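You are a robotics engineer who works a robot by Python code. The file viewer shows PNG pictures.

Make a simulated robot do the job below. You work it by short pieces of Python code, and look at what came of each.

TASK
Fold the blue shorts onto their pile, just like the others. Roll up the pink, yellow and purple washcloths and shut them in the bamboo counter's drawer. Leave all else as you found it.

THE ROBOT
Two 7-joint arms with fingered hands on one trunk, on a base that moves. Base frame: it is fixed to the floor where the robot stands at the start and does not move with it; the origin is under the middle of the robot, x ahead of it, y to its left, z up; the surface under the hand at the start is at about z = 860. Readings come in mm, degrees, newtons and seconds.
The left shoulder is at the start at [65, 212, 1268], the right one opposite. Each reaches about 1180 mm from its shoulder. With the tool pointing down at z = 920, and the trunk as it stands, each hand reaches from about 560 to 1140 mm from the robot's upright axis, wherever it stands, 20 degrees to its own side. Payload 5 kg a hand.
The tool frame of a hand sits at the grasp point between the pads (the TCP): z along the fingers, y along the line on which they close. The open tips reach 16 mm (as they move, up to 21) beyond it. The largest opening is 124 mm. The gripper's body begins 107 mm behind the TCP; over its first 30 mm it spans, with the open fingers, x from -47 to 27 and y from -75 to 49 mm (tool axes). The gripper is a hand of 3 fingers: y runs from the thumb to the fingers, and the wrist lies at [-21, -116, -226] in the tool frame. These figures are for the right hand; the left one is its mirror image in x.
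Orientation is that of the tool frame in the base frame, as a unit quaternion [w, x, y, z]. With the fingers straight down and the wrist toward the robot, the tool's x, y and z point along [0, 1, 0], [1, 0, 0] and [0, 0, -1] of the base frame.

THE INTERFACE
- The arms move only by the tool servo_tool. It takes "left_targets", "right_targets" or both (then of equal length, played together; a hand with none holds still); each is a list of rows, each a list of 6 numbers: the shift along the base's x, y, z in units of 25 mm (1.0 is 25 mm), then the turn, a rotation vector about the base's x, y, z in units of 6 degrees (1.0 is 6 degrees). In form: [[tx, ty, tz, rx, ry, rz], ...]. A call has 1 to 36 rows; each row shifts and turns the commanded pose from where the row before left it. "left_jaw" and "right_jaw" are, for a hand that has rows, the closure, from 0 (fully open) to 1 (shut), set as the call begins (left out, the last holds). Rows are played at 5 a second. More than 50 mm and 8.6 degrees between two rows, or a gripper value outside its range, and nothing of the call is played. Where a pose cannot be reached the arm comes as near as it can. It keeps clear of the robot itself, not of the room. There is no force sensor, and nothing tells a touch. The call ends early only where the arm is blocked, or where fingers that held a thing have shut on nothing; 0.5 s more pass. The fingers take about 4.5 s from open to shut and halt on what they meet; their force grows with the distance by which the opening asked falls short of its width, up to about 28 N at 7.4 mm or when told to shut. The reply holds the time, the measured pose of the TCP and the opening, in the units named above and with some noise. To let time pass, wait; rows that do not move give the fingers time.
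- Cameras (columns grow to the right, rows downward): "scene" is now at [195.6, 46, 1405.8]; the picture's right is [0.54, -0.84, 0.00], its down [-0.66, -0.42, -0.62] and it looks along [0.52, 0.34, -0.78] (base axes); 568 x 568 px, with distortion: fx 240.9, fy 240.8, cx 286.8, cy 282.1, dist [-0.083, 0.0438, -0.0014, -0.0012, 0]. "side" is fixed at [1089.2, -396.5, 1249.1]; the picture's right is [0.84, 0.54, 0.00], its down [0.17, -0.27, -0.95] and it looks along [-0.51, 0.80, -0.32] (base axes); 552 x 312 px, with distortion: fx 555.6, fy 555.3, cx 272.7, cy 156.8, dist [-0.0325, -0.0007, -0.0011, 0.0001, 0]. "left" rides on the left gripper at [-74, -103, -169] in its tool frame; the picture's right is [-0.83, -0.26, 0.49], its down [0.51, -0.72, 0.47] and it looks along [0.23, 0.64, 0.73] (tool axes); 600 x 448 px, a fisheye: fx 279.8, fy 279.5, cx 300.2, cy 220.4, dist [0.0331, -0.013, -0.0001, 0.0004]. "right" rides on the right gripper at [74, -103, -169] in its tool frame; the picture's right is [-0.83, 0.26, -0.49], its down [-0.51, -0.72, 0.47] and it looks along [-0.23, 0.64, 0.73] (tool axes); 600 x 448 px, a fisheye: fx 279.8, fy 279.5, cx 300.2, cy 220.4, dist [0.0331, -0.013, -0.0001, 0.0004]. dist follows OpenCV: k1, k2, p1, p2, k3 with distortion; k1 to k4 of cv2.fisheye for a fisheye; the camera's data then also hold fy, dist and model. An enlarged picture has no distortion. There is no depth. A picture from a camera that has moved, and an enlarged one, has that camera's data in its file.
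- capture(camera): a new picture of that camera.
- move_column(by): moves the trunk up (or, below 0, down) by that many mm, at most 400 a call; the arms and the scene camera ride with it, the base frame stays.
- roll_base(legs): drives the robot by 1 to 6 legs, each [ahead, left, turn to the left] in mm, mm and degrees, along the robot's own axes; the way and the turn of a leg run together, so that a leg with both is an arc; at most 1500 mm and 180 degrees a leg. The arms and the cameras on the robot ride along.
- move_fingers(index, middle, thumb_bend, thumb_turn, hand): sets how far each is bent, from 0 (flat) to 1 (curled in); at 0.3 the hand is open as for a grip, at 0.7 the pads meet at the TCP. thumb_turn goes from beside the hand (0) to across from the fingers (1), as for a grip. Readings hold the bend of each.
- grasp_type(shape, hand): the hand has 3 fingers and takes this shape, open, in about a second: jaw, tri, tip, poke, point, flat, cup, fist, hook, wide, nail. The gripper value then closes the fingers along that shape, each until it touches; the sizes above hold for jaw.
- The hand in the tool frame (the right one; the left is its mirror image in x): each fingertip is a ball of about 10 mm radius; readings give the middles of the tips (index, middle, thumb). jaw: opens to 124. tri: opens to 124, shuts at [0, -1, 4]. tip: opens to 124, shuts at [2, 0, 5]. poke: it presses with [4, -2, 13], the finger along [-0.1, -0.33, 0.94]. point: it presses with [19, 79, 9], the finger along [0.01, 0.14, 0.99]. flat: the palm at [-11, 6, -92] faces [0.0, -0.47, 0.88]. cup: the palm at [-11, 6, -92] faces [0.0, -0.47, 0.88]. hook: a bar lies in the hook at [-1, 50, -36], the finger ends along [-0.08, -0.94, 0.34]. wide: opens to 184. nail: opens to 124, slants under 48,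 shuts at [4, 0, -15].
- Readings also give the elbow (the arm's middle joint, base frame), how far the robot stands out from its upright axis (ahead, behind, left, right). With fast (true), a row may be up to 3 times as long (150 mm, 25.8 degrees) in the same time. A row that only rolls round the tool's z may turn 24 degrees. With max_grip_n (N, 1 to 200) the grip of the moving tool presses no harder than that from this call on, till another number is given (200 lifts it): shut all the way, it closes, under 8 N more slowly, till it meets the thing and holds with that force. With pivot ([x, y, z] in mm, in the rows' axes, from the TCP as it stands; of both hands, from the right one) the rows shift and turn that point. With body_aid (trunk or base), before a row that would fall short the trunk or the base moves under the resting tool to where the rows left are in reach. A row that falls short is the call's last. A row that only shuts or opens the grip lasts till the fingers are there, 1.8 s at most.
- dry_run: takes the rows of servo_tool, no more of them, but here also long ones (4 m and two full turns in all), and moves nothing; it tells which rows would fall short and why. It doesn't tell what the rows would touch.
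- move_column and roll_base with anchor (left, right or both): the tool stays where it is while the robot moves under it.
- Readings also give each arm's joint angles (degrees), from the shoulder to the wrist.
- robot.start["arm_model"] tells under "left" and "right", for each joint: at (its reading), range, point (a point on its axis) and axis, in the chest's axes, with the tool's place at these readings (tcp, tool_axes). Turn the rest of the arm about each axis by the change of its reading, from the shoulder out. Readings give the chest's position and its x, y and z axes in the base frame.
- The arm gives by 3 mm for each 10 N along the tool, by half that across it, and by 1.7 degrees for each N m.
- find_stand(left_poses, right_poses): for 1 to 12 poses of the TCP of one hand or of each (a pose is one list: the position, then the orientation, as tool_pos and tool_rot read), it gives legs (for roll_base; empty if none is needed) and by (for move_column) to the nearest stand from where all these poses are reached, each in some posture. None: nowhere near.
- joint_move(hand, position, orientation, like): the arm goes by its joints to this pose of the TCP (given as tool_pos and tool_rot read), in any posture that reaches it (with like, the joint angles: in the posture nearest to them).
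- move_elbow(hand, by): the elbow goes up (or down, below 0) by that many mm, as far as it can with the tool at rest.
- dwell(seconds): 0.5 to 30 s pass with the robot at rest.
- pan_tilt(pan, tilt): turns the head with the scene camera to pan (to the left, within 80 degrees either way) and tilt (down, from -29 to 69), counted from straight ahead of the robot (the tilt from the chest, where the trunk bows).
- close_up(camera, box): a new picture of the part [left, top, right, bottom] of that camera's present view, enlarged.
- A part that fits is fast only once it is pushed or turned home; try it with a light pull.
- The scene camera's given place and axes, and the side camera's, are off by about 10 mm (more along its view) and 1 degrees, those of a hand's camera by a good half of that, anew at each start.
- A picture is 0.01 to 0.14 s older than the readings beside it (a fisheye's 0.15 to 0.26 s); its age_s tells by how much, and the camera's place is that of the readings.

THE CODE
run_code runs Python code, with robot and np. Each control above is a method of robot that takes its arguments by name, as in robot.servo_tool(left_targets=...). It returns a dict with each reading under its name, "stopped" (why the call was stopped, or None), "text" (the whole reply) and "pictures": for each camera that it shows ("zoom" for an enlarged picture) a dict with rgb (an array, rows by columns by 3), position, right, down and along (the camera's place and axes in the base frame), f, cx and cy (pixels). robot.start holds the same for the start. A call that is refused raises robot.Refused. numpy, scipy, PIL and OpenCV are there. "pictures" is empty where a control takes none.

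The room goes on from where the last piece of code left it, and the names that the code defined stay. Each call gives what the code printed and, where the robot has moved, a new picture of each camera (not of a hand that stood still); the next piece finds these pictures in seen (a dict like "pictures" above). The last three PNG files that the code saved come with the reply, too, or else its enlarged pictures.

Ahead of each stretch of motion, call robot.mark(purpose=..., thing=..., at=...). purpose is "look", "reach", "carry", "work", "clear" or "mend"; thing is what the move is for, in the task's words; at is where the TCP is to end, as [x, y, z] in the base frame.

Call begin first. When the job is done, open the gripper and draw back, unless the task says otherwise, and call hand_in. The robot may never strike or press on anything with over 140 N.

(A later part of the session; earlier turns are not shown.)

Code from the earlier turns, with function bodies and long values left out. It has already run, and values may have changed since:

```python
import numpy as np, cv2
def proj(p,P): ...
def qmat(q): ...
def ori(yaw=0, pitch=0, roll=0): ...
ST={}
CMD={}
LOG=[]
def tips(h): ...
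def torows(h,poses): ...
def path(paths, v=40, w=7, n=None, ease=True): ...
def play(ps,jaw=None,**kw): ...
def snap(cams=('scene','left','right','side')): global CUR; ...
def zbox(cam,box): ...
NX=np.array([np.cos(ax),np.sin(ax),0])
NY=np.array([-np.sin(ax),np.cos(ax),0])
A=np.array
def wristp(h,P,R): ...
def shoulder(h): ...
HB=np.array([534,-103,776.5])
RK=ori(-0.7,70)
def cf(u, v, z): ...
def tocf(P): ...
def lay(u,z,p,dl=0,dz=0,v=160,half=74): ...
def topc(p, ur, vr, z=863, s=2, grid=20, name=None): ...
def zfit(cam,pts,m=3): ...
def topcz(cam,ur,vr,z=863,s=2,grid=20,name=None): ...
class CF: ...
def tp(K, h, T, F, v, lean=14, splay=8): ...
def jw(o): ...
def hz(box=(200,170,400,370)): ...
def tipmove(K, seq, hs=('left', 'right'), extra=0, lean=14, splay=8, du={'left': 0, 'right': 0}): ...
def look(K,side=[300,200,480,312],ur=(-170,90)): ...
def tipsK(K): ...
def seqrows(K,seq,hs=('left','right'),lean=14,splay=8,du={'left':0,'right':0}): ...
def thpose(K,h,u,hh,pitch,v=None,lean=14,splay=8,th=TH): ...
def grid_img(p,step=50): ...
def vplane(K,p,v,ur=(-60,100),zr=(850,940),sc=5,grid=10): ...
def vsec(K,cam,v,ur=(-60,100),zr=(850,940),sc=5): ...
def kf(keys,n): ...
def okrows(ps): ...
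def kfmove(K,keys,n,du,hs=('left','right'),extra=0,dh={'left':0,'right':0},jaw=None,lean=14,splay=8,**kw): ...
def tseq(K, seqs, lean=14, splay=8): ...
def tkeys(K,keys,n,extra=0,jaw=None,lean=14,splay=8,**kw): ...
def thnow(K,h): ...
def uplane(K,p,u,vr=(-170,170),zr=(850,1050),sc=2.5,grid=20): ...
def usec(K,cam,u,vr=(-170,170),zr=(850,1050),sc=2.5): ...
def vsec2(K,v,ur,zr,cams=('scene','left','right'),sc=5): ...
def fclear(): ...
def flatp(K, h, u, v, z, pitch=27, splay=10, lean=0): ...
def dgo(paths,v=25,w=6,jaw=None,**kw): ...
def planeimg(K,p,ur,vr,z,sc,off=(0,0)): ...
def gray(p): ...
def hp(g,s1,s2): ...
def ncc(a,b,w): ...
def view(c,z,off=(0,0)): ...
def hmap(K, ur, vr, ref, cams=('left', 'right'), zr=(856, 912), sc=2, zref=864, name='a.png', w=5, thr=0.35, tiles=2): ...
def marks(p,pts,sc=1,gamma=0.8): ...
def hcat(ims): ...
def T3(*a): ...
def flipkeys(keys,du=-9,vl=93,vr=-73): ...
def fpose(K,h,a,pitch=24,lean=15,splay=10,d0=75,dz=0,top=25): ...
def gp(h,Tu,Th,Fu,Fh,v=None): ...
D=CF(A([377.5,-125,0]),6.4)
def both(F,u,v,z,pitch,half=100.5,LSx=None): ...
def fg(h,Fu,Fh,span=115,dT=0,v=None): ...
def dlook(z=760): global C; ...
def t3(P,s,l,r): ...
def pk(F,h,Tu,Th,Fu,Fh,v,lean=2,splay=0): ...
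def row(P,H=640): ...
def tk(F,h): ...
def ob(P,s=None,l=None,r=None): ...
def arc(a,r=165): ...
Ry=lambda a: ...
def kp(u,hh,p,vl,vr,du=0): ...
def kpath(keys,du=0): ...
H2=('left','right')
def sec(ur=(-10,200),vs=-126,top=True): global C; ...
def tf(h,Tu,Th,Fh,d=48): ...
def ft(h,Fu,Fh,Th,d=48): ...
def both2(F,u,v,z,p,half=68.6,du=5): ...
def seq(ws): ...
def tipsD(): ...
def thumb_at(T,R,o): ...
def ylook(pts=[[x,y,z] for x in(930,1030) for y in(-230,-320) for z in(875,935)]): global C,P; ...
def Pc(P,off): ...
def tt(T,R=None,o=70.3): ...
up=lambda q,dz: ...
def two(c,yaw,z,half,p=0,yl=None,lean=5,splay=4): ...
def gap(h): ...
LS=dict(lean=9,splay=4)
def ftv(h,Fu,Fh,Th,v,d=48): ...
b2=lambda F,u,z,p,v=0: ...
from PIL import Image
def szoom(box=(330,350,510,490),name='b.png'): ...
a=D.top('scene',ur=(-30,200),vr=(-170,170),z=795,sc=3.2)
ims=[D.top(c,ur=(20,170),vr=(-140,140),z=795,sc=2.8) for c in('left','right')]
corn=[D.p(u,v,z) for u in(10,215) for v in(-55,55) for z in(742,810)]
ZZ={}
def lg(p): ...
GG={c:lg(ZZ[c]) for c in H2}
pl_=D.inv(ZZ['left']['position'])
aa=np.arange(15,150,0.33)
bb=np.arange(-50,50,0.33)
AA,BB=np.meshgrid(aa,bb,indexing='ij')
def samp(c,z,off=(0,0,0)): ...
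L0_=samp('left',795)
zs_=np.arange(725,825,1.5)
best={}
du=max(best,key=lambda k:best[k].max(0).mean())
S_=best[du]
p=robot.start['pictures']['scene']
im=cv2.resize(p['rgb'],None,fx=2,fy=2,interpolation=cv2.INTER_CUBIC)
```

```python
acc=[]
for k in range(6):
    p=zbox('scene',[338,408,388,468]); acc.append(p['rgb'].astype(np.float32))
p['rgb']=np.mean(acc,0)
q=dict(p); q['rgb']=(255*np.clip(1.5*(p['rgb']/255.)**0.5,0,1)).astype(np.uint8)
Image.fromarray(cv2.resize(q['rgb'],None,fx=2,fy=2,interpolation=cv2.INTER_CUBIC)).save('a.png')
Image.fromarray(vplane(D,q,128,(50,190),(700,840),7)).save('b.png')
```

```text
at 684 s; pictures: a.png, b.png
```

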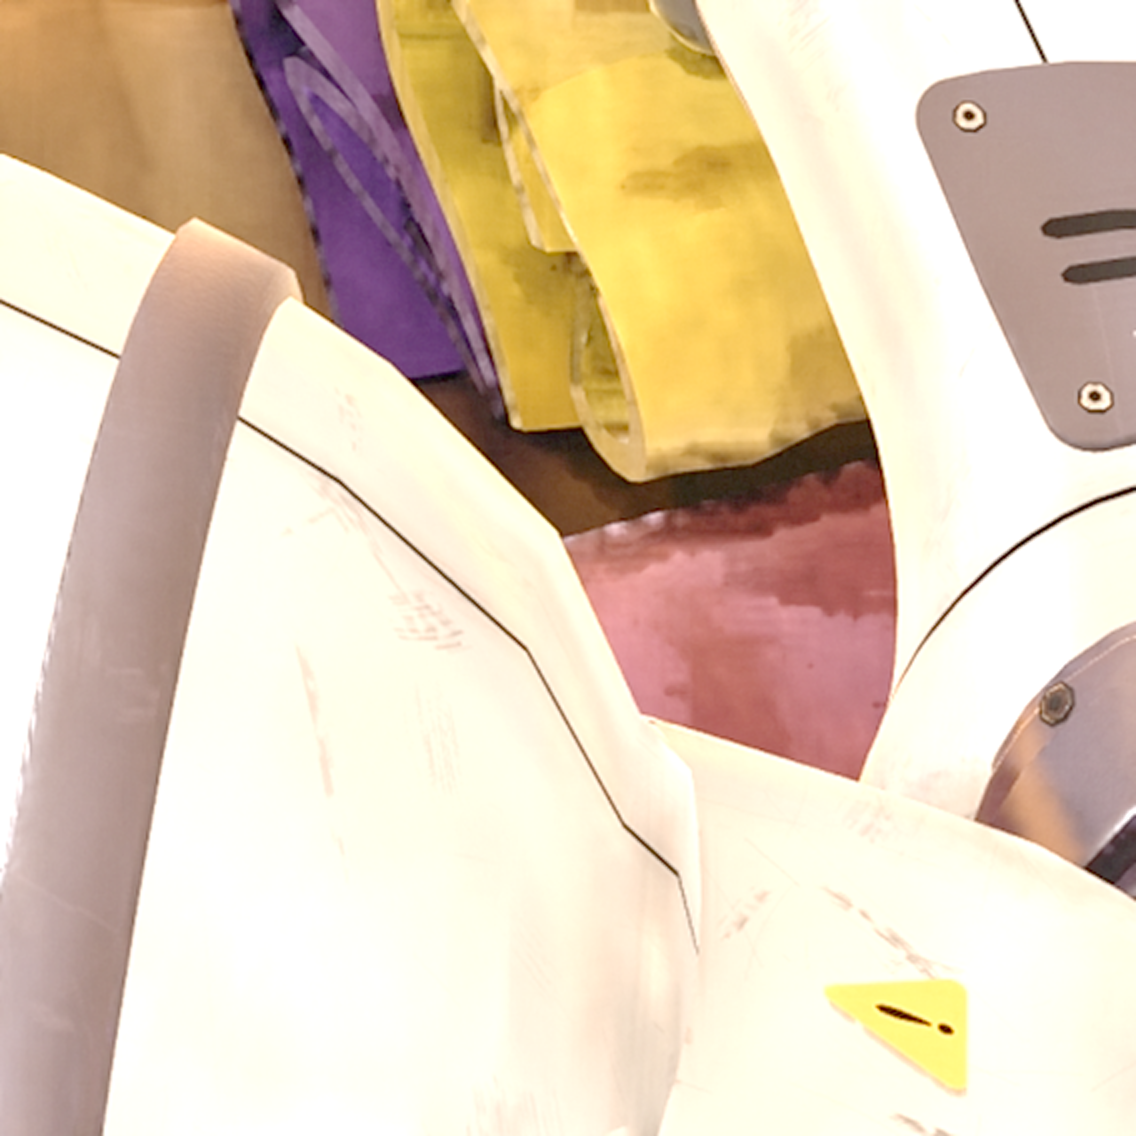

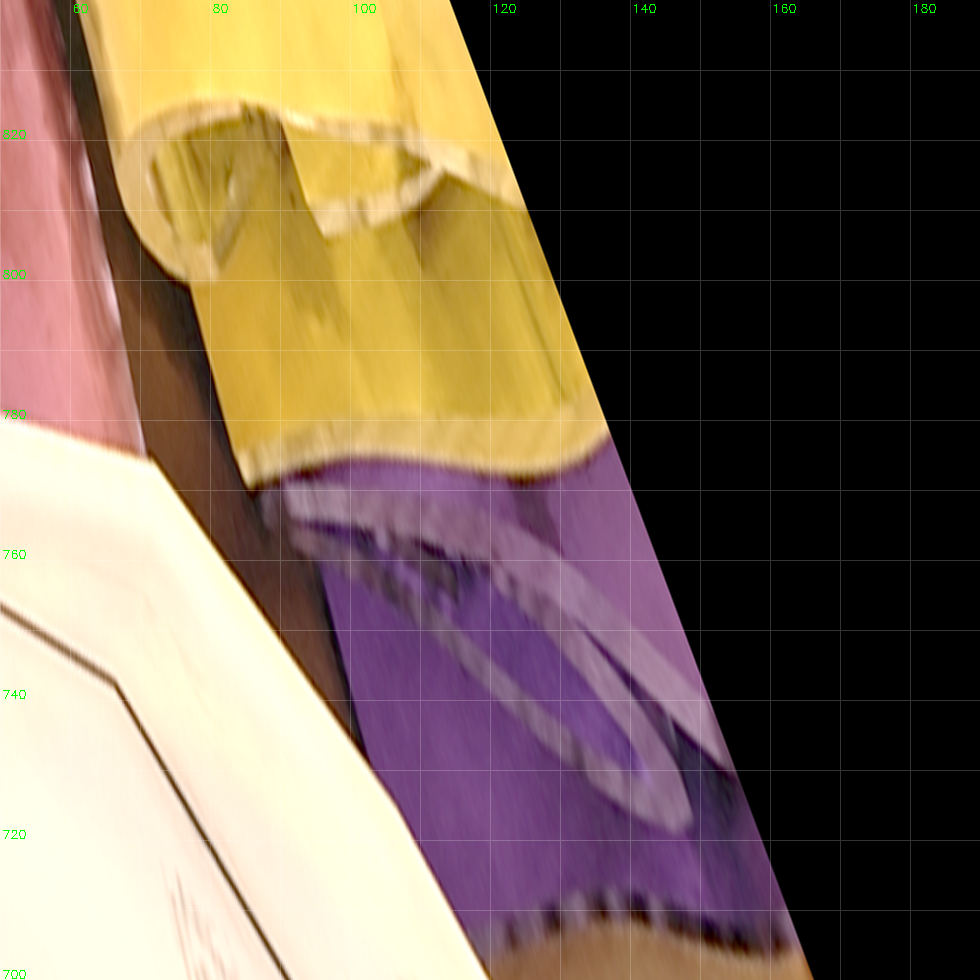

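```python
def bf(u,z,p,o):
    # both hands placed by the mean fingertip (left frame)
    w=b2(D,0,800,p); P,R=w['left']; t=D.inv(P+R@A([3.5,o/2+10,5]))
    return b2(D,u-t[0],800+(z-t[2]),p)
wa=bf(122,802,6,46); wb=bf(101,800,1,24); wc=bf(80,799,-6,18)
for w in (wa,wb,wc): print({h:np.round(D.inv(w[h][0]),1) for h in H2})
robot.mark(purpose='work',thing='yellow washcloth',at=[float(x) for x in wc['left'][0]])
ps1=path(seq([wa]),n=3,ease=False)
sv=dict(CMD); CMD.update({h:ps1[h][-1] for h in H2}); ps2=path(seq([wb,wc]),n=10,ease=False); CMD.update(sv)
d=robot.dry_run(**{h+'_targets':torows(h,ps1[h]+ps2[h]) for h in H2}); print(d['text'][:80]); assert 'every row' in d['text']
play(ps1); tipsD(); fclear()
if not ST['stopped'] and ST['left_elbow'][2]>925:
    play(ps2,jaw={'left':jw(18),'right':jw(18)})
tipsD(); fclear()
dlook(795); z=szoom((335,365,485,475))
```

```text
{'left': array([ 88.5,  77.6, 803.6]), 'right': array([ 92.5, -77.6, 809.9])}
{'left': array([ 78.7,  77.6, 804.9]), 'right': array([ 82.7, -77.6, 811.2])}
{'left': array([ 61.5,  77.6, 806.3]), 'right': array([ 65.5, -77.6, 812.6])}
every row is in reach
left fingertips at the last pose, as now bent (base frame)
left err [-0.3 -0.3 -0.4] open 45.6 [[119.6, 66.0, 803.1], [121.8, 90.1, 799.4], [54.9, 78.9, 795.9]]
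right err [ 3.6 -5.6  0.6] open 46.4 [[127.8, -71.6, 811.9], [129.7, -94.5, 808.1], [62.6, -85.7, 802.6]]
left elbow [441. 430. 932.] bulge [360. 162. 981.] low 896 wrist [ 315.   12. 1009.] q [71.4, 2.4, -99.7, 121.2, 1.3, -108.0, 102.4]
right elbow [  99. -494. 1305.] bulge [ 263. -354. 1121.] low 1003 wrist [ 355. -276. 1017.] q [88.8, 108.2, -114.1, 136.1, -3.5, -20.4, 88.3]
left err [-0.8 -0.6 -1.2] open 16.7 [[78.7, 67.1, 799.0], [78.6, 91.8, 795.9], [40.2, 78.1, 803.0]]
right err [ 3.8 -5.2  0.4] open 16.0 [[86.7, -72.7, 807.5], [87.5, -96.4, 804.1], [48.1, -84.0, 811.4]]
left elbow [424. 430. 916.] bulge [365. 163. 992.] low 907 wrist [ 332.   13. 1034.] q [68.1, 2.8, -93.4, 122.0, 11.7, -107.8, 100.9]
right elbow [ 135. -492. 1346.] bulge [ 287. -352. 1152.] low 1032 wrist [ 373. -273. 1043.] q [67.8, 107.6, -92.4, 137.1, 25.1, -22.3, 70.1]
at 687 s; pictures: scene, right, left, side, c.png, a.png, b.png
```

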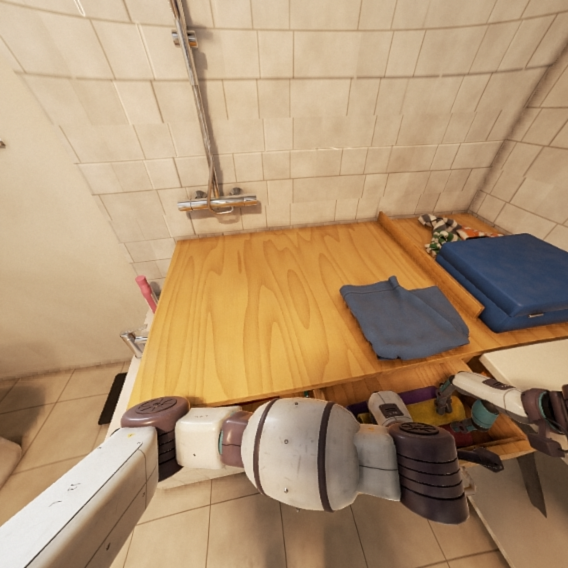

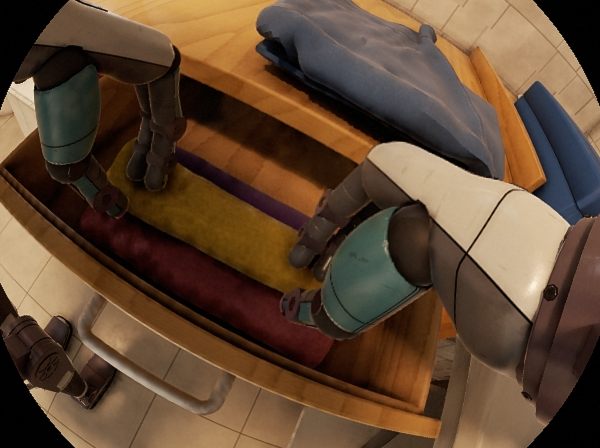

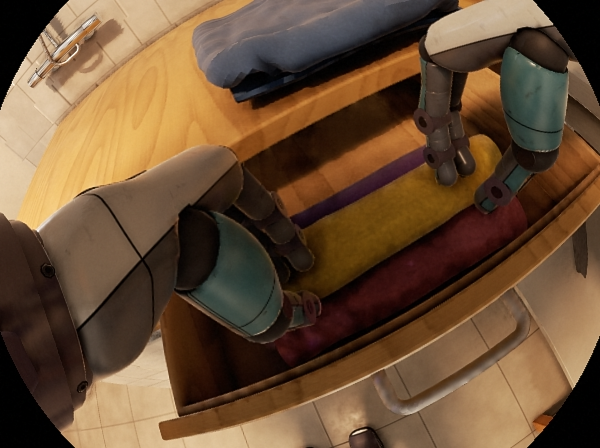

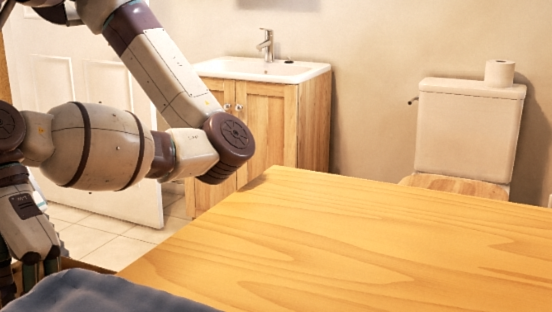

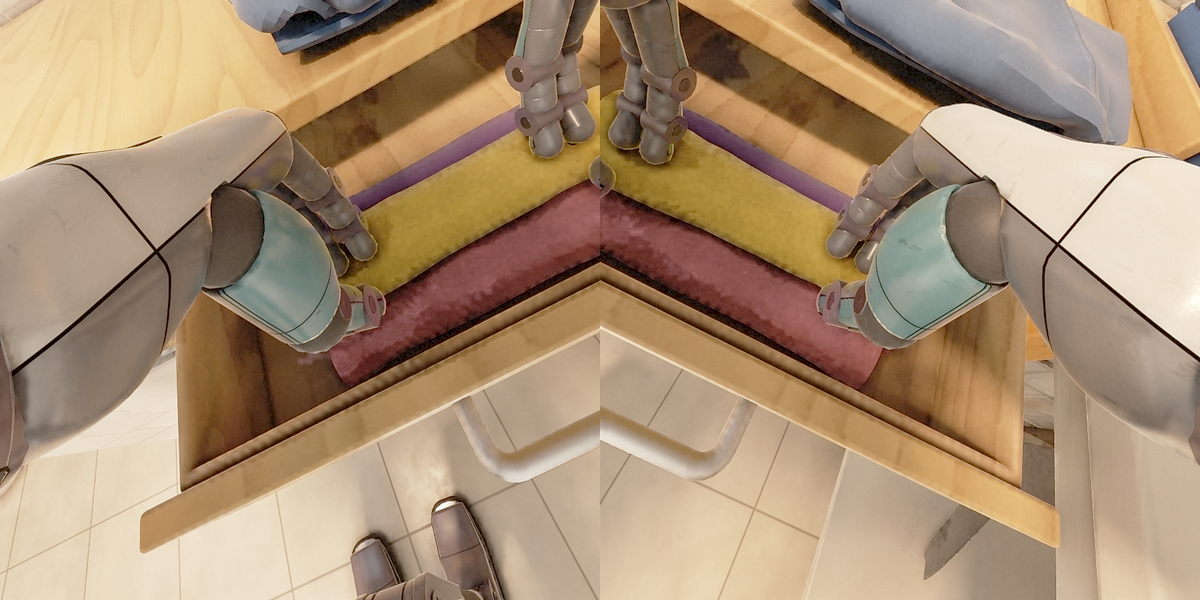

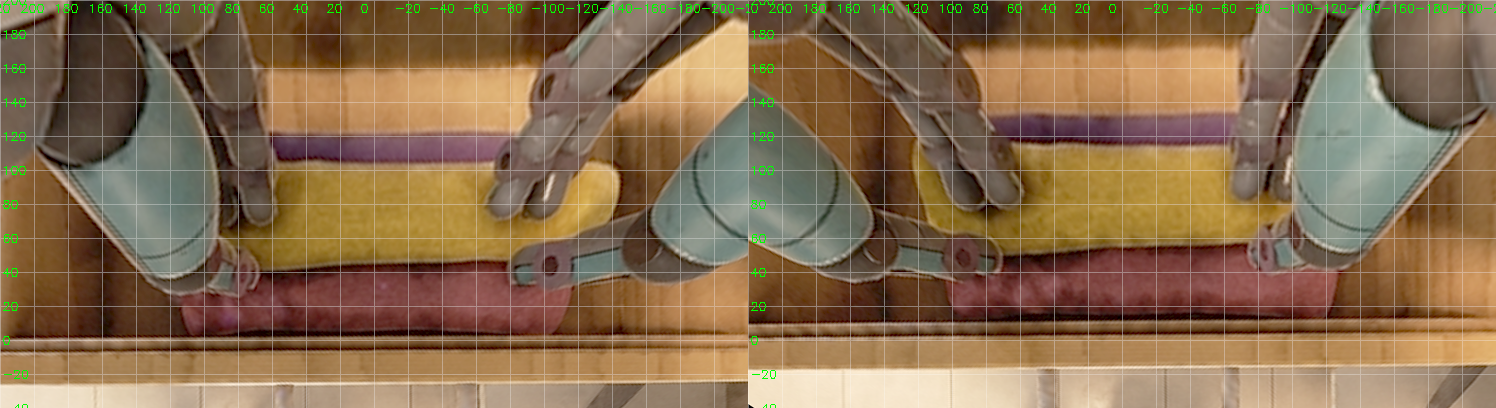

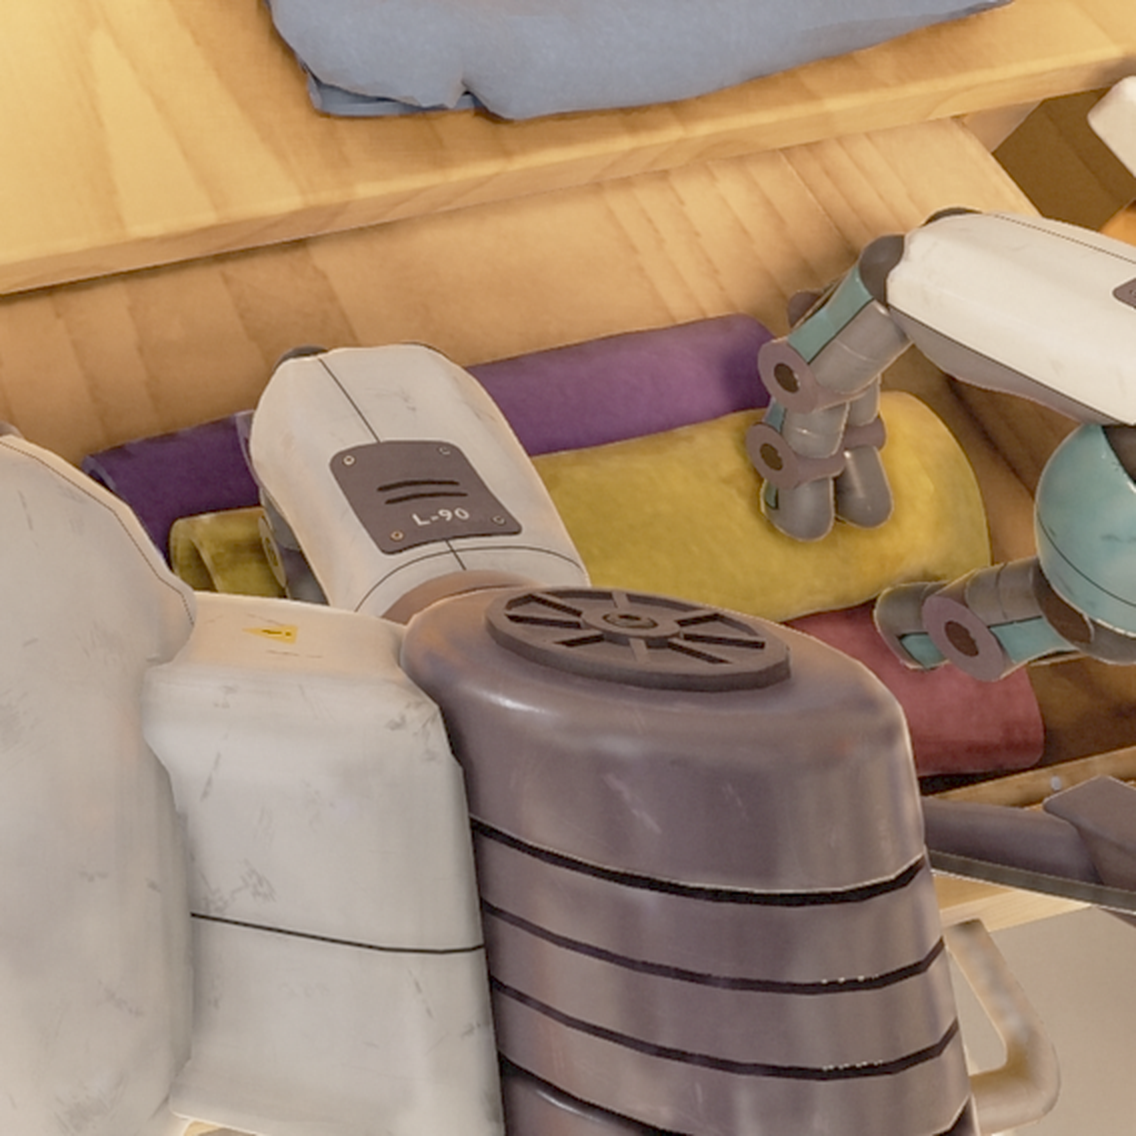

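```python
print('RK',np.round(RK,2),'HB',HB,'NX',NX,'NY',NY)
for i,L_ in enumerate(LOG):
    P=A(L_['right_tool_pos'])
    if P[2]<900 and P[0]<600 and L_['clock']<330:
        R=qmat(L_['right_tool_rot'])
        print(i,L_['clock'],P,'zdir',np.round(R[:,2],2),'q',L_['right_joint angles'],'el',L_['right_elbow'],'base',L_['robot x, y, heading'])
print([ (j['range']) for j in robot.start['arm_model']['right']['joints']] if 'joints' in robot.start['arm_model']['right'] else robot.start['arm_model']['right'])
```

```text
RK [[ 0.01  0.34  0.94]
 [ 1.   -0.   -0.01]
 [ 0.    0.94 -0.34]] HB [ 534.  -103.   776.5] NX [0.99 0.13 0.  ] NY [-0.13  0.99  0.  ]
19 85.2 [ 493.4 -106.5  812.2] zdir [ 0.79  0.1  -0.6 ] q [32.4, 81.2, -86.6, 131.4, -81.6, -82.5, 128.9] el [227.2, -480.0, 1160.0] base [58.7, 182.7, 7.5]
20 86.9 [ 535.8 -100.9  775.6] zdir [ 0.79  0.1  -0.6 ] q [36.6, 76.8, -86.3, 125.3, -78.7, -79.1, 130.1] el [241.0, -469.1, 1126.0] base [58.7, 182.7, 7.5]
21 89.8 [ 536.1 -101.2  775.1] zdir [ 0.79  0.1  -0.61] q [36.6, 76.9, -86.3, 125.3, -78.7, -79.0, 130.2] el [241.0, -469.1, 1126.9] base [58.7, 182.7, 7.5]
22 91.6 [ 446.6 -113.1  776.4] zdir [ 0.79  0.1  -0.6 ] q [28.6, 78.5, -89.8, 127.5, -86.8, -87.2, 130.7] el [219.0, -475.9, 1136.1] base [58.7, 182.7, 7.5]
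23 96.6 [554.3 -82.8 718.8] zdir [ 0.94 -0.01 -0.35] q [33.0, 60.4, -83.2, 107.4, -89.2, -94.8, 131.0] el [244.0, -409.0, 1001.9] base [58.7, 182.7, 7.5]
24 98.9 [536.3 -85.2 715.3] zdir [ 0.94 -0.01 -0.35] q [31.5, 60.6, -83.5, 107.7, -90.3, -96.0, 131.1] el [236.0, -411.0, 1003.0] base [58.7, 182.7, 7.5]
25 102.2 [ 351.3 -108.8  714.3] zdir [ 0.94 -0.01 -0.35] q [4.8, 60.4, -72.8, 108.9, -106.2, -103.9, 131.4] el [122.0, -424.9, 1013.0] base [58.7, 182.7, 7.5]
26 105.1 [ 305.3 -115.   789. ] zdir [ 0.94 -0.01 -0.34] q [-4.4, 65.9, -70.0, 118.8, -112.0, -106.9, 126.7] el [106.1, -450.9, 1062.9] base [58.7, 182.7, 7.5]
{'at': [87.41, 36.25, -61.01, 118.86, 39.57, -97.43, 65.59], 'range': [[-66.0, 170.0], [-23.0, 147.0], [-147.0, 147.0], [2.0, 144.0], [-164.0, 164.0], [-115.0, 115.0], [-172.0, 172.0]], 'point': [[20.0, -128.0, 0.0], [20.0, -211.7, 0.0], [135.6, -296.6, -5.2], [424.8, -469.3, -0.9], [471.1, -348.0, 65.5], [496.0, -76.8, 192.0], [544.5, -77.1, 166.2]], 'axis': [[0.0, -1.0, 0.0], [-0.0451, 0.0, -0.999], [0.8057, -0.5912, -0.0364], [-0.2468, -0.3909, 0.8867], [0.0827, 0.9032, 0.4212], [0.4248, -0.4143, 0.8049], [0.8832, -0.0053, -0.4689]], 'slides': [False, False, False, False, False, False, False], 'tcp': [696.4, -56.7, 36.6], 'tool_axes': [[0.0053, 1.0, -0.0014], [0.906, -0.0042, 0.4232], [0.4232, -0.0035, -0.906]]}
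at 687 s; pictures: none, as the robot has not moved
```

```python
prev=False
for i,L_ in enumerate(LOG):
    P=A(L_['left_tool_pos']); inD=P[0]<620 and P[1]<140 and L_['clock']>200
    if inD or prev:
        R=qmat(L_['left_tool_rot'])
        print(i,L_['clock'],np.round(P),'zdir',np.round(R[:,2],2),'q',L_['left_joint angles'],'el',np.round(L_['left_elbow']))
    prev=inD
print(robot.start['arm_model']['left']['range'])
```

```text
108 345.1 [476. -13. 914.] zdir [ 0.23 -0.12 -0.97] q [96.1, -2.0, -105.0, 130.0, 19.2, -114.2, 117.2] el [ 549.  407. 1104.]
109 349.4 [757. 409. 952.] zdir [ 0.   -0.15 -0.99] q [104.4, 54.1, -89.6, 114.6, 53.3, -56.8, 61.8] el [ 353.  803. 1212.]
116 369.6 [436. -26. 914.] zdir [-0.23 -0.17 -0.96] q [97.5, 1.5, -95.7, 127.2, 47.3, -99.5, 119.7] el [ 553.  436. 1121.]
117 373.6 [434. -29. 769.] zdir [-0.26 -0.17 -0.95] q [89.3, 3.1, -107.0, 118.7, 35.6, -88.9, 118.2] el [ 523.  447. 1049.]
118 378.2 [456. -28. 903.] zdir [-0.09 -0.16 -0.98] q [98.2, 0.3, -99.4, 126.9, 39.7, -101.4, 120.2] el [ 555.  426. 1125.]
119 383.5 [448. -32. 780.] zdir [-0.06 -0.16 -0.99] q [81.4, 2.9, -104.4, 120.2, 19.0, -99.8, 112.4] el [491. 440. 994.]
120 385.9 [411. -37. 780.] zdir [-0.39 -0.19 -0.9 ] q [77.6, 5.4, -95.9, 118.5, 36.9, -94.4, 108.3] el [473. 459. 974.]
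121 389.5 [467. -30. 959.] zdir [-0.12 -0.16 -0.98] q [101.9, 0.2, -93.0, 127.1, 47.5, -102.8, 118.5] el [ 564.  426. 1157.]
122 394.0 [ 789.  440. 1019.] zdir [-0.01 -0.11 -0.99] q [109.3, 54.3, -86.5, 109.3, 64.7, -58.6, 48.0] el [ 355.  804. 1240.]
167 541.5 [469. -46. 914.] zdir [ 0.01 -0.16 -0.99] q [94.9, -2.5, -97.8, 125.4, 32.6, -107.7, 118.5] el [ 547.  402. 1099.]
168 545.6 [490. -43. 776.] zdir [ 0.26 -0.13 -0.96] q [83.1, -1.7, -112.9, 115.9, 2.4, -105.3, 116.4] el [ 499.  405. 1005.]
169 547.9 [472. -46. 778.] zdir [ 0.08 -0.15 -0.99] q [78.6, 1.2, -104.7, 117.4, 9.5, -102.7, 110.8] el [479. 425. 976.]
170 550.5 [453. -48. 899.] zdir [ 0.01 -0.16 -0.99] q [82.5, -2.1, -93.7, 125.6, 21.6, -114.1, 108.5] el [ 503.  399. 1009.]
171 554.5 [ 735.  390. 1005.] zdir [ 0.24 -0.21 -0.95] q [115.5, 61.2, -102.2, 121.8, 46.9, -33.0, 52.8] el [ 306.  833. 1261.]
212 672.9 [424. -42. 873.] zdir [-0.14 -0.18 -0.97] q [93.9, -1.8, -101.3, 125.9, 38.1, -102.4, 123.8] el [ 543.  407. 1090.]
213 675.5 [483. -35. 808.] zdir [ 0.31 -0.13 -0.94] q [85.9, -2.7, -113.7, 119.7, 2.7, -110.0, 117.5] el [ 511.  399. 1025.]
214 676.9 [478. -36. 805.] zdir [ 0.41 -0.12 -0.9 ] q [80.6, -2.3, -114.3, 118.7, -8.9, -113.1, 111.7] el [487. 398. 986.]
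215 683.6 [456. -39. 811.] zdir [ 0.21 -0.14 -0.97] q [72.1, 1.2, -103.0, 121.5, -4.4, -110.5, 102.8] el [445. 420. 936.]
216 684.6 [456. -38. 803.] zdir [ 0.12 -0.15 -0.98] q [71.4, 2.4, -99.7, 121.2, 1.3, -108.0, 102.4] el [441. 430. 932.]
217 687.1 [429. -42. 805.] zdir [-0.09 -0.17 -0.98] q [68.1, 2.8, -93.4, 122.0, 11.7, -107.8, 100.9] el [424. 430. 916.]
[[-66.0, 170.0], [-23.0, 147.0], [-147.0, 147.0], [2.0, 144.0], [-164.0, 164.0], [-115.0, 115.0], [-172.0, 172.0]]
at 687 s; pictures: none, as the robot has not moved
```

```python
def Rr_(p,lean=0,splay=0): return D.R('right',p,lean=lean,splay=splay)
wl=[(D.p(61,77.6,845),D.R('left',-6,**LS)),(D.p(76,80,905),D.R('left',-6,**LS)),(D.p(108,86,965),D.R('left',-4,**LS))]
wr=[(D.p(64,-77.6,850),Rr_(-4,9,4)),(D.p(35,-80,885),Rr_(10,7,3)),(D.p(-25,-75,885),Rr_(30,3,1))]
for P,R in wr: print(np.round(wristp('right',P,R)),round(np.linalg.norm(wristp('right',P,R)-shoulder('right'))))
for P,R in wl: print(np.round(wristp('left',P,R)),round(np.linalg.norm(wristp('left',P,R)-shoulder('left'))))
ps=path({'left':wl,'right':wr},v=20,w=5)
d=robot.dry_run(**{h+'_targets':torows(h,ps[h]) for h in ps}); print(len(ps['left']),d['text'][:600])
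```

```text
[ 359. -270. 1076.] 377
[ 277. -272. 1083.] 336
[ 154. -261. 1022.] 344
[ 332.   12. 1074.] 493
[ 347.   16. 1134.] 477
[ 370.   25. 1191.] 470
11 right hand would fall short: row 5, 6, 7, 8, 9, 10 (row 5: joint 4 at its end (1 is at the shoulder); short by 6.0 mm and 1.0 degrees; the last pose is in reach with the trunk moved by 50.0 mm; with body_aid the robot looks for a place from which the rows are in reach)
left fingertips at the last pose, as now bent (base frame): [[494.0, -36.0, 960.0], [492.0, -13.0, 956.0], [455.0, -30.0, 962.0]]
right fingertips at the last pose, as now bent (base frame): [[382.0, -196.0, 891.0], [385.0, -221.0, 890.0], [349.0, -209.0, 872.0]]
at 687 s; pictures: scene, side
```

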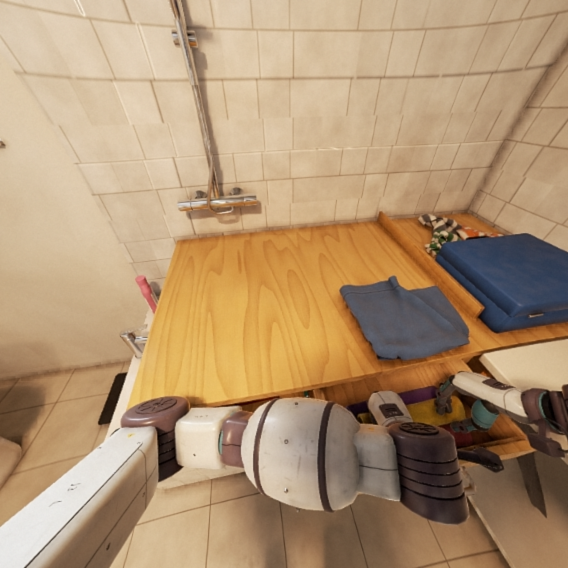

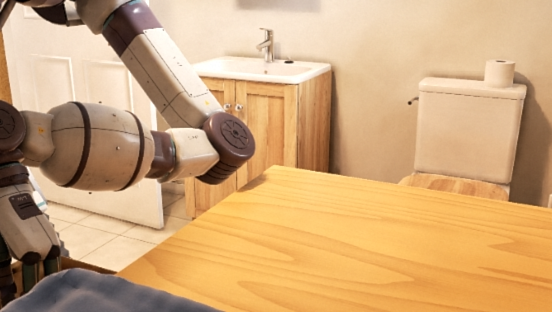

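```python
wr=[(D.p(64,-80,848),Rr_(-4,9,4)),(D.p(50,-102,872),Rr_(14,11,4)),(D.p(-5,-100,878),Rr_(38,8,2))]
for P,R in wr: print(np.round(wristp('right',P,R)),round(np.linalg.norm(wristp('right',P,R)-shoulder('right'))))
ps=path({'left':wl,'right':wr},v=20,w=5)
print([round(np.linalg.norm(wristp('right',P,R)-shoulder('right'))) for P,R in ps['right']])
d=robot.dry_run(**{h+'_targets':torows(h,ps[h]) for h in ps}); print(len(ps['left']),d['text'][:600])
if 'every row' in d['text']:
    robot.mark(purpose='clear',thing='yellow washcloth',at=[float(x) for x in wl[-1][0]])
    play(ps); tipsD(); fclear(); dlook(790)
```

```text
[ 359. -272. 1074.] 379
[ 284. -310. 1054.] 384
[ 165. -306.  981.] 405
[395, 385, 378, 375, 378, 382, 384, 385, 388, 394, 402, 405]
12 every row is in reach
left fingertips at the last pose, as now bent (base frame): [[494.0, -36.0, 960.0], [492.0, -13.0, 956.0], [455.0, -30.0, 962.0]]
right fingertips at the last pose, as now bent (base frame): [[403.0, -218.0, 887.0], [408.0, -243.0, 884.0], [374.0, -232.0, 863.0]]
left err [-0.  -0.4 -0.7] open 16.7 [[126.1, 75.6, 958.7], [126.1, 100.2, 955.5], [87.5, 86.6, 961.6]]
right err [ 3.5 -5.1  0.7] open 16.0 [[15.2, -95.7, 887.2], [17.1, -119.5, 885.2], [-15.8, -105.6, 863.3]]
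left elbow [ 545.  423. 1094.] bulge [ 435.  169. 1156.] low 1071 wrist [ 373.   26. 1191.] q [93.6, 0.1, -88.5, 127.7, 38.6, -111.0, 113.2]
right elbow [ 125. -482. 1388.] bulge [ 153. -371. 1129.] low 992 wrist [ 168. -310.  983.] q [53.9, 111.9, -115.2, 136.8, -94.7, -64.8, 156.8]
at 693 s; pictures: scene, right, left, side, c.png, a.png
```

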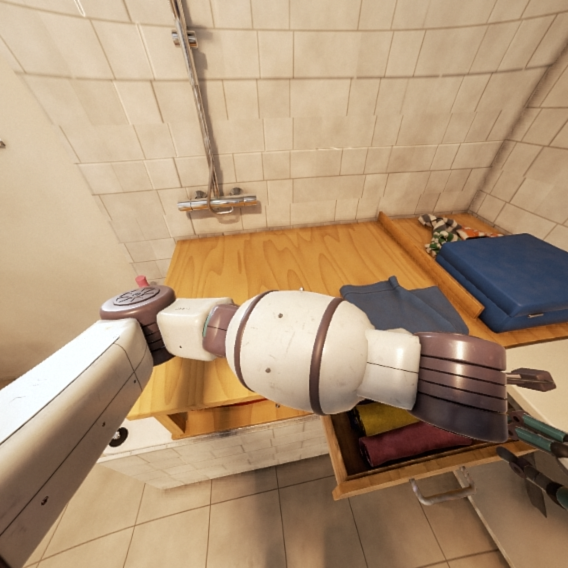

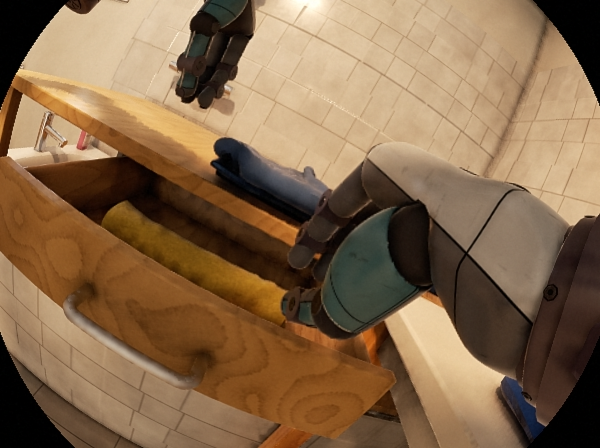

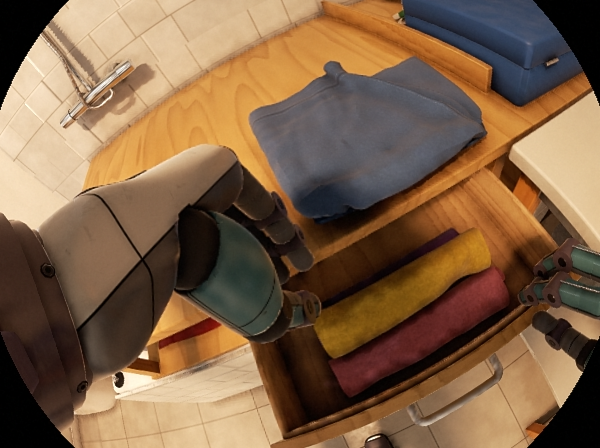

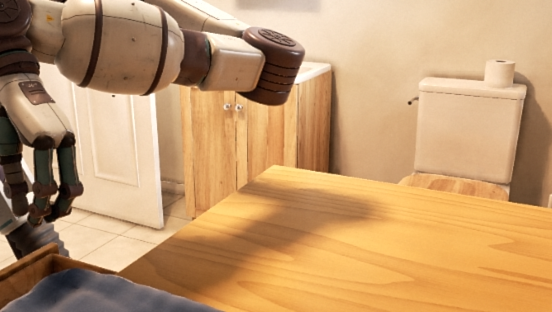

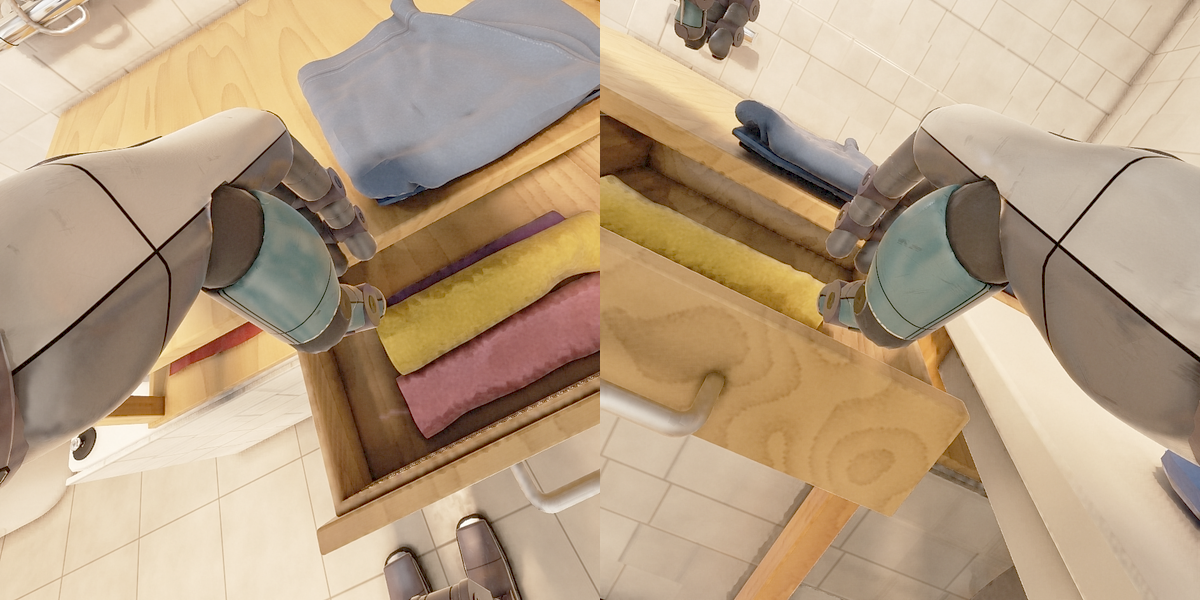

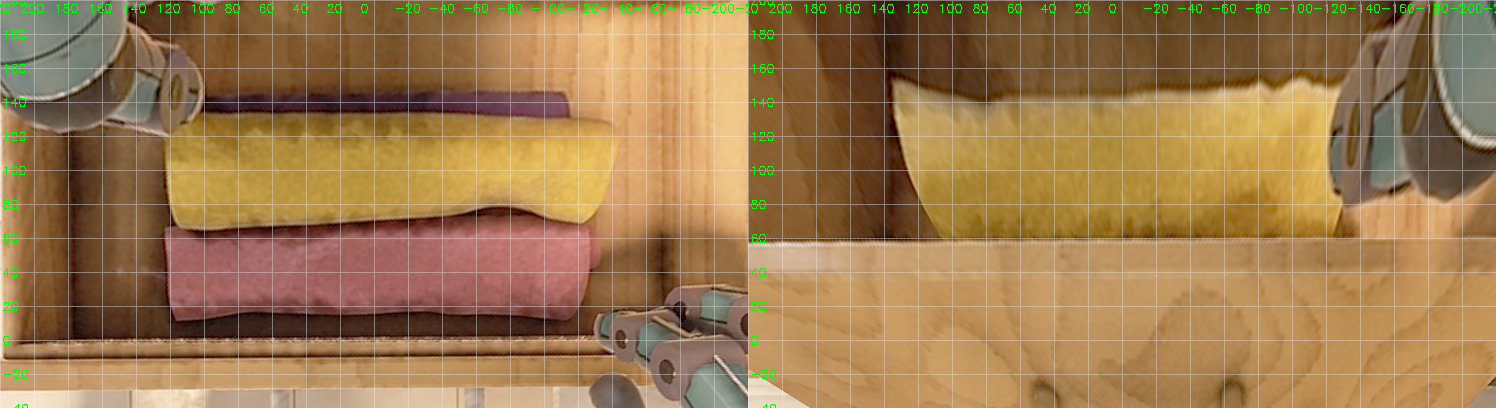

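```python
wl=[(A([575,120,1005.]),ori(-5,5,-8)),(A([680,310,1015.]),ori(-22,16,-5))]
ps=path({'left':wl},v=36,w=6)
print([round(np.linalg.norm(wristp('left',P,R)-shoulder('left'))) for P,R in ps['left']])
robot.mark(purpose='clear',thing='yellow washcloth',at=[680,310,1015])
dgo({'left':wl},v=36,w=6,jaw={'left':0.0})
fclear()
C=snap()
z=szoom((330,365,490,490),'a.png')
acc=[]
for k in range(4):
    p=zbox('scene',[338,398,402,474]); acc.append(p['rgb'].astype(np.float32))
p['rgb']=np.mean(acc,0)
q=dict(p); q['rgb']=(255*np.clip(1.25*(p['rgb']/255.)**0.55,0,1)).astype(np.uint8)
Image.fromarray(cv2.resize(q['rgb'],None,fx=2,fy=2,interpolation=cv2.INTER_CUBIC)).save('b.png')
Image.fromarray(vplane(D,q,126,(0,190),(690,840),6)).save('c.png')
```

```text
[465, 452, 439, 428, 420, 413, 408, 407, 410, 416, 425, 438, 443]
left elbow [ 344.  811. 1227.] bulge [ 467.  556. 1208.] low 1123 wrist [ 536.  413. 1198.] q [107.5, 55.8, -91.9, 131.5, 38.9, -50.9, 64.8]
right elbow [ 125. -482. 1388.] bulge [ 153. -372. 1128.] low 992 wrist [ 169. -310.  983.] q [53.9, 111.9, -115.1, 136.8, -94.6, -64.6, 156.9]
at 696 s; pictures: scene, left, side, a.png, b.png, c.png
```

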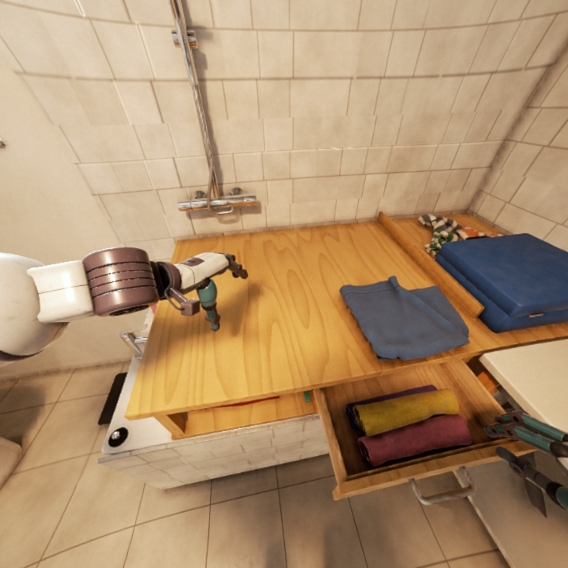

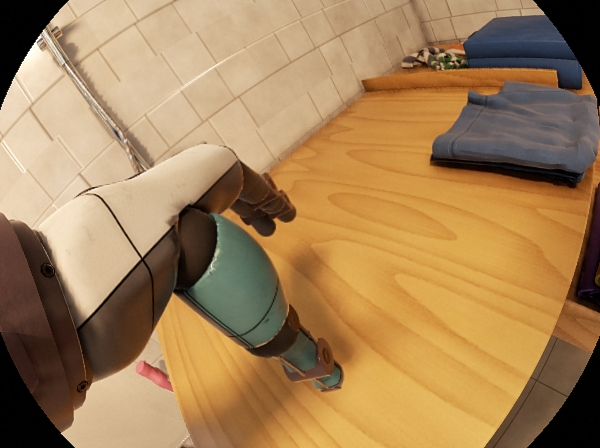

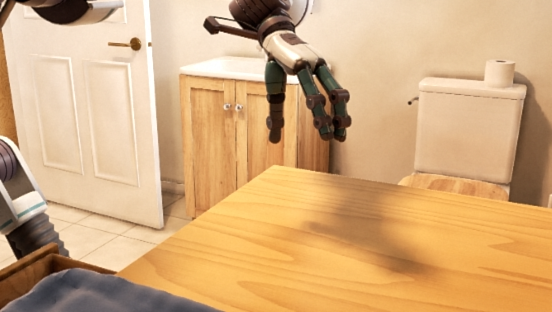

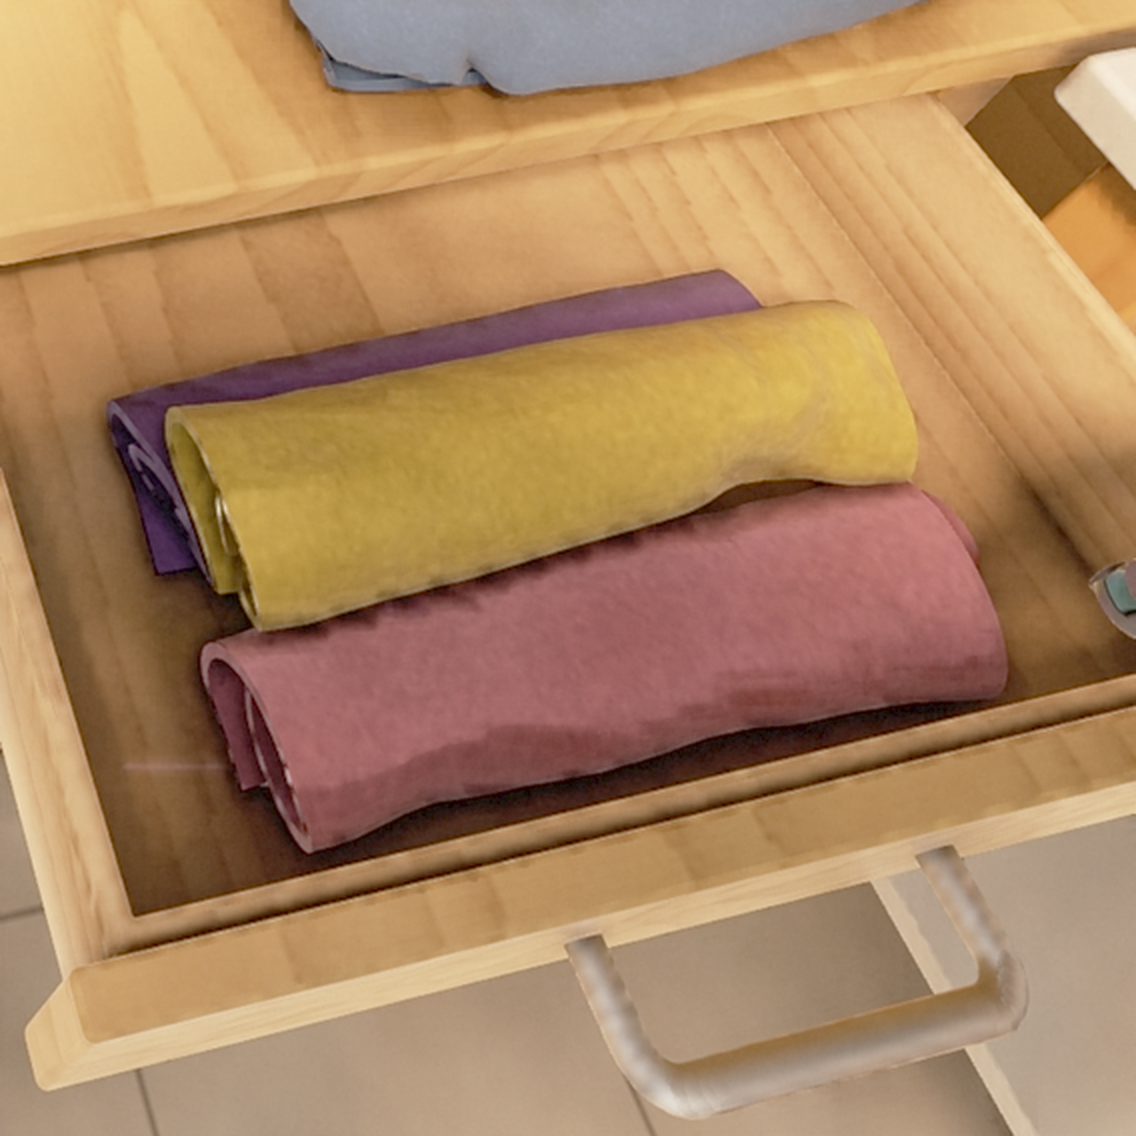

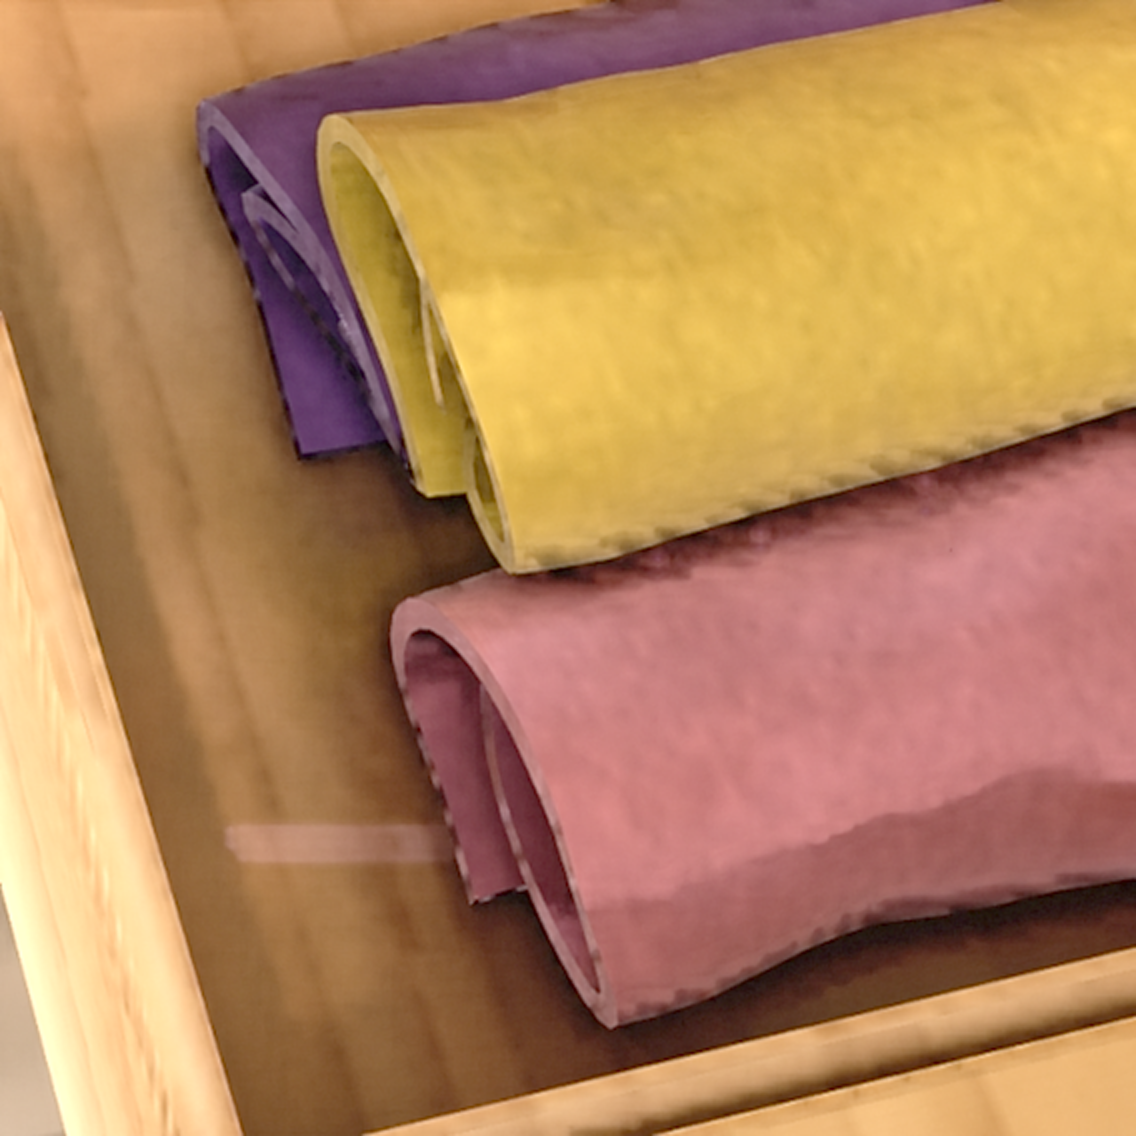

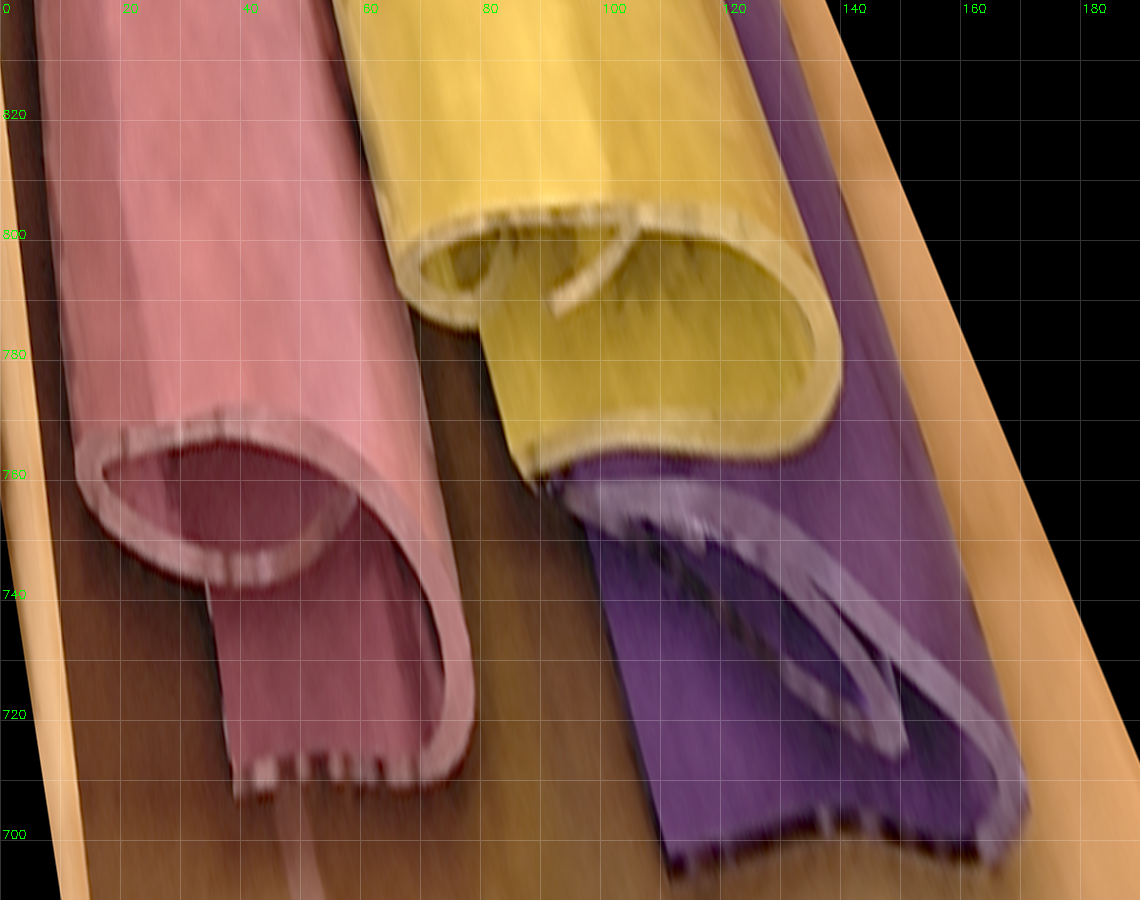

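```python
C=snap()
print(D.inv(C['left']['position']),proj(C['left'],np.array([D.p(70,122,790),D.p(135,122,790),D.p(100,122,805),D.p(100,122,770)])))
try:
    r=robot.close_up(camera='left',box=[540,230,600,320]); im=r['pictures']['zoom']['rgb']
    Image.fromarray((255*np.clip(1.2*(im/255.)**0.5,0,1)).astype(np.uint8)).save('a.png'); print(im.shape)
except Exception as e: print(e)
```

```text
[ 191.9  417.  1159. ] [[635.55 287.16]
 [599.99 272.51]
 [622.91 274.16]
 [614.95 288.18]]
(600, 600, 3)
at 696 s; pictures: a.png
```

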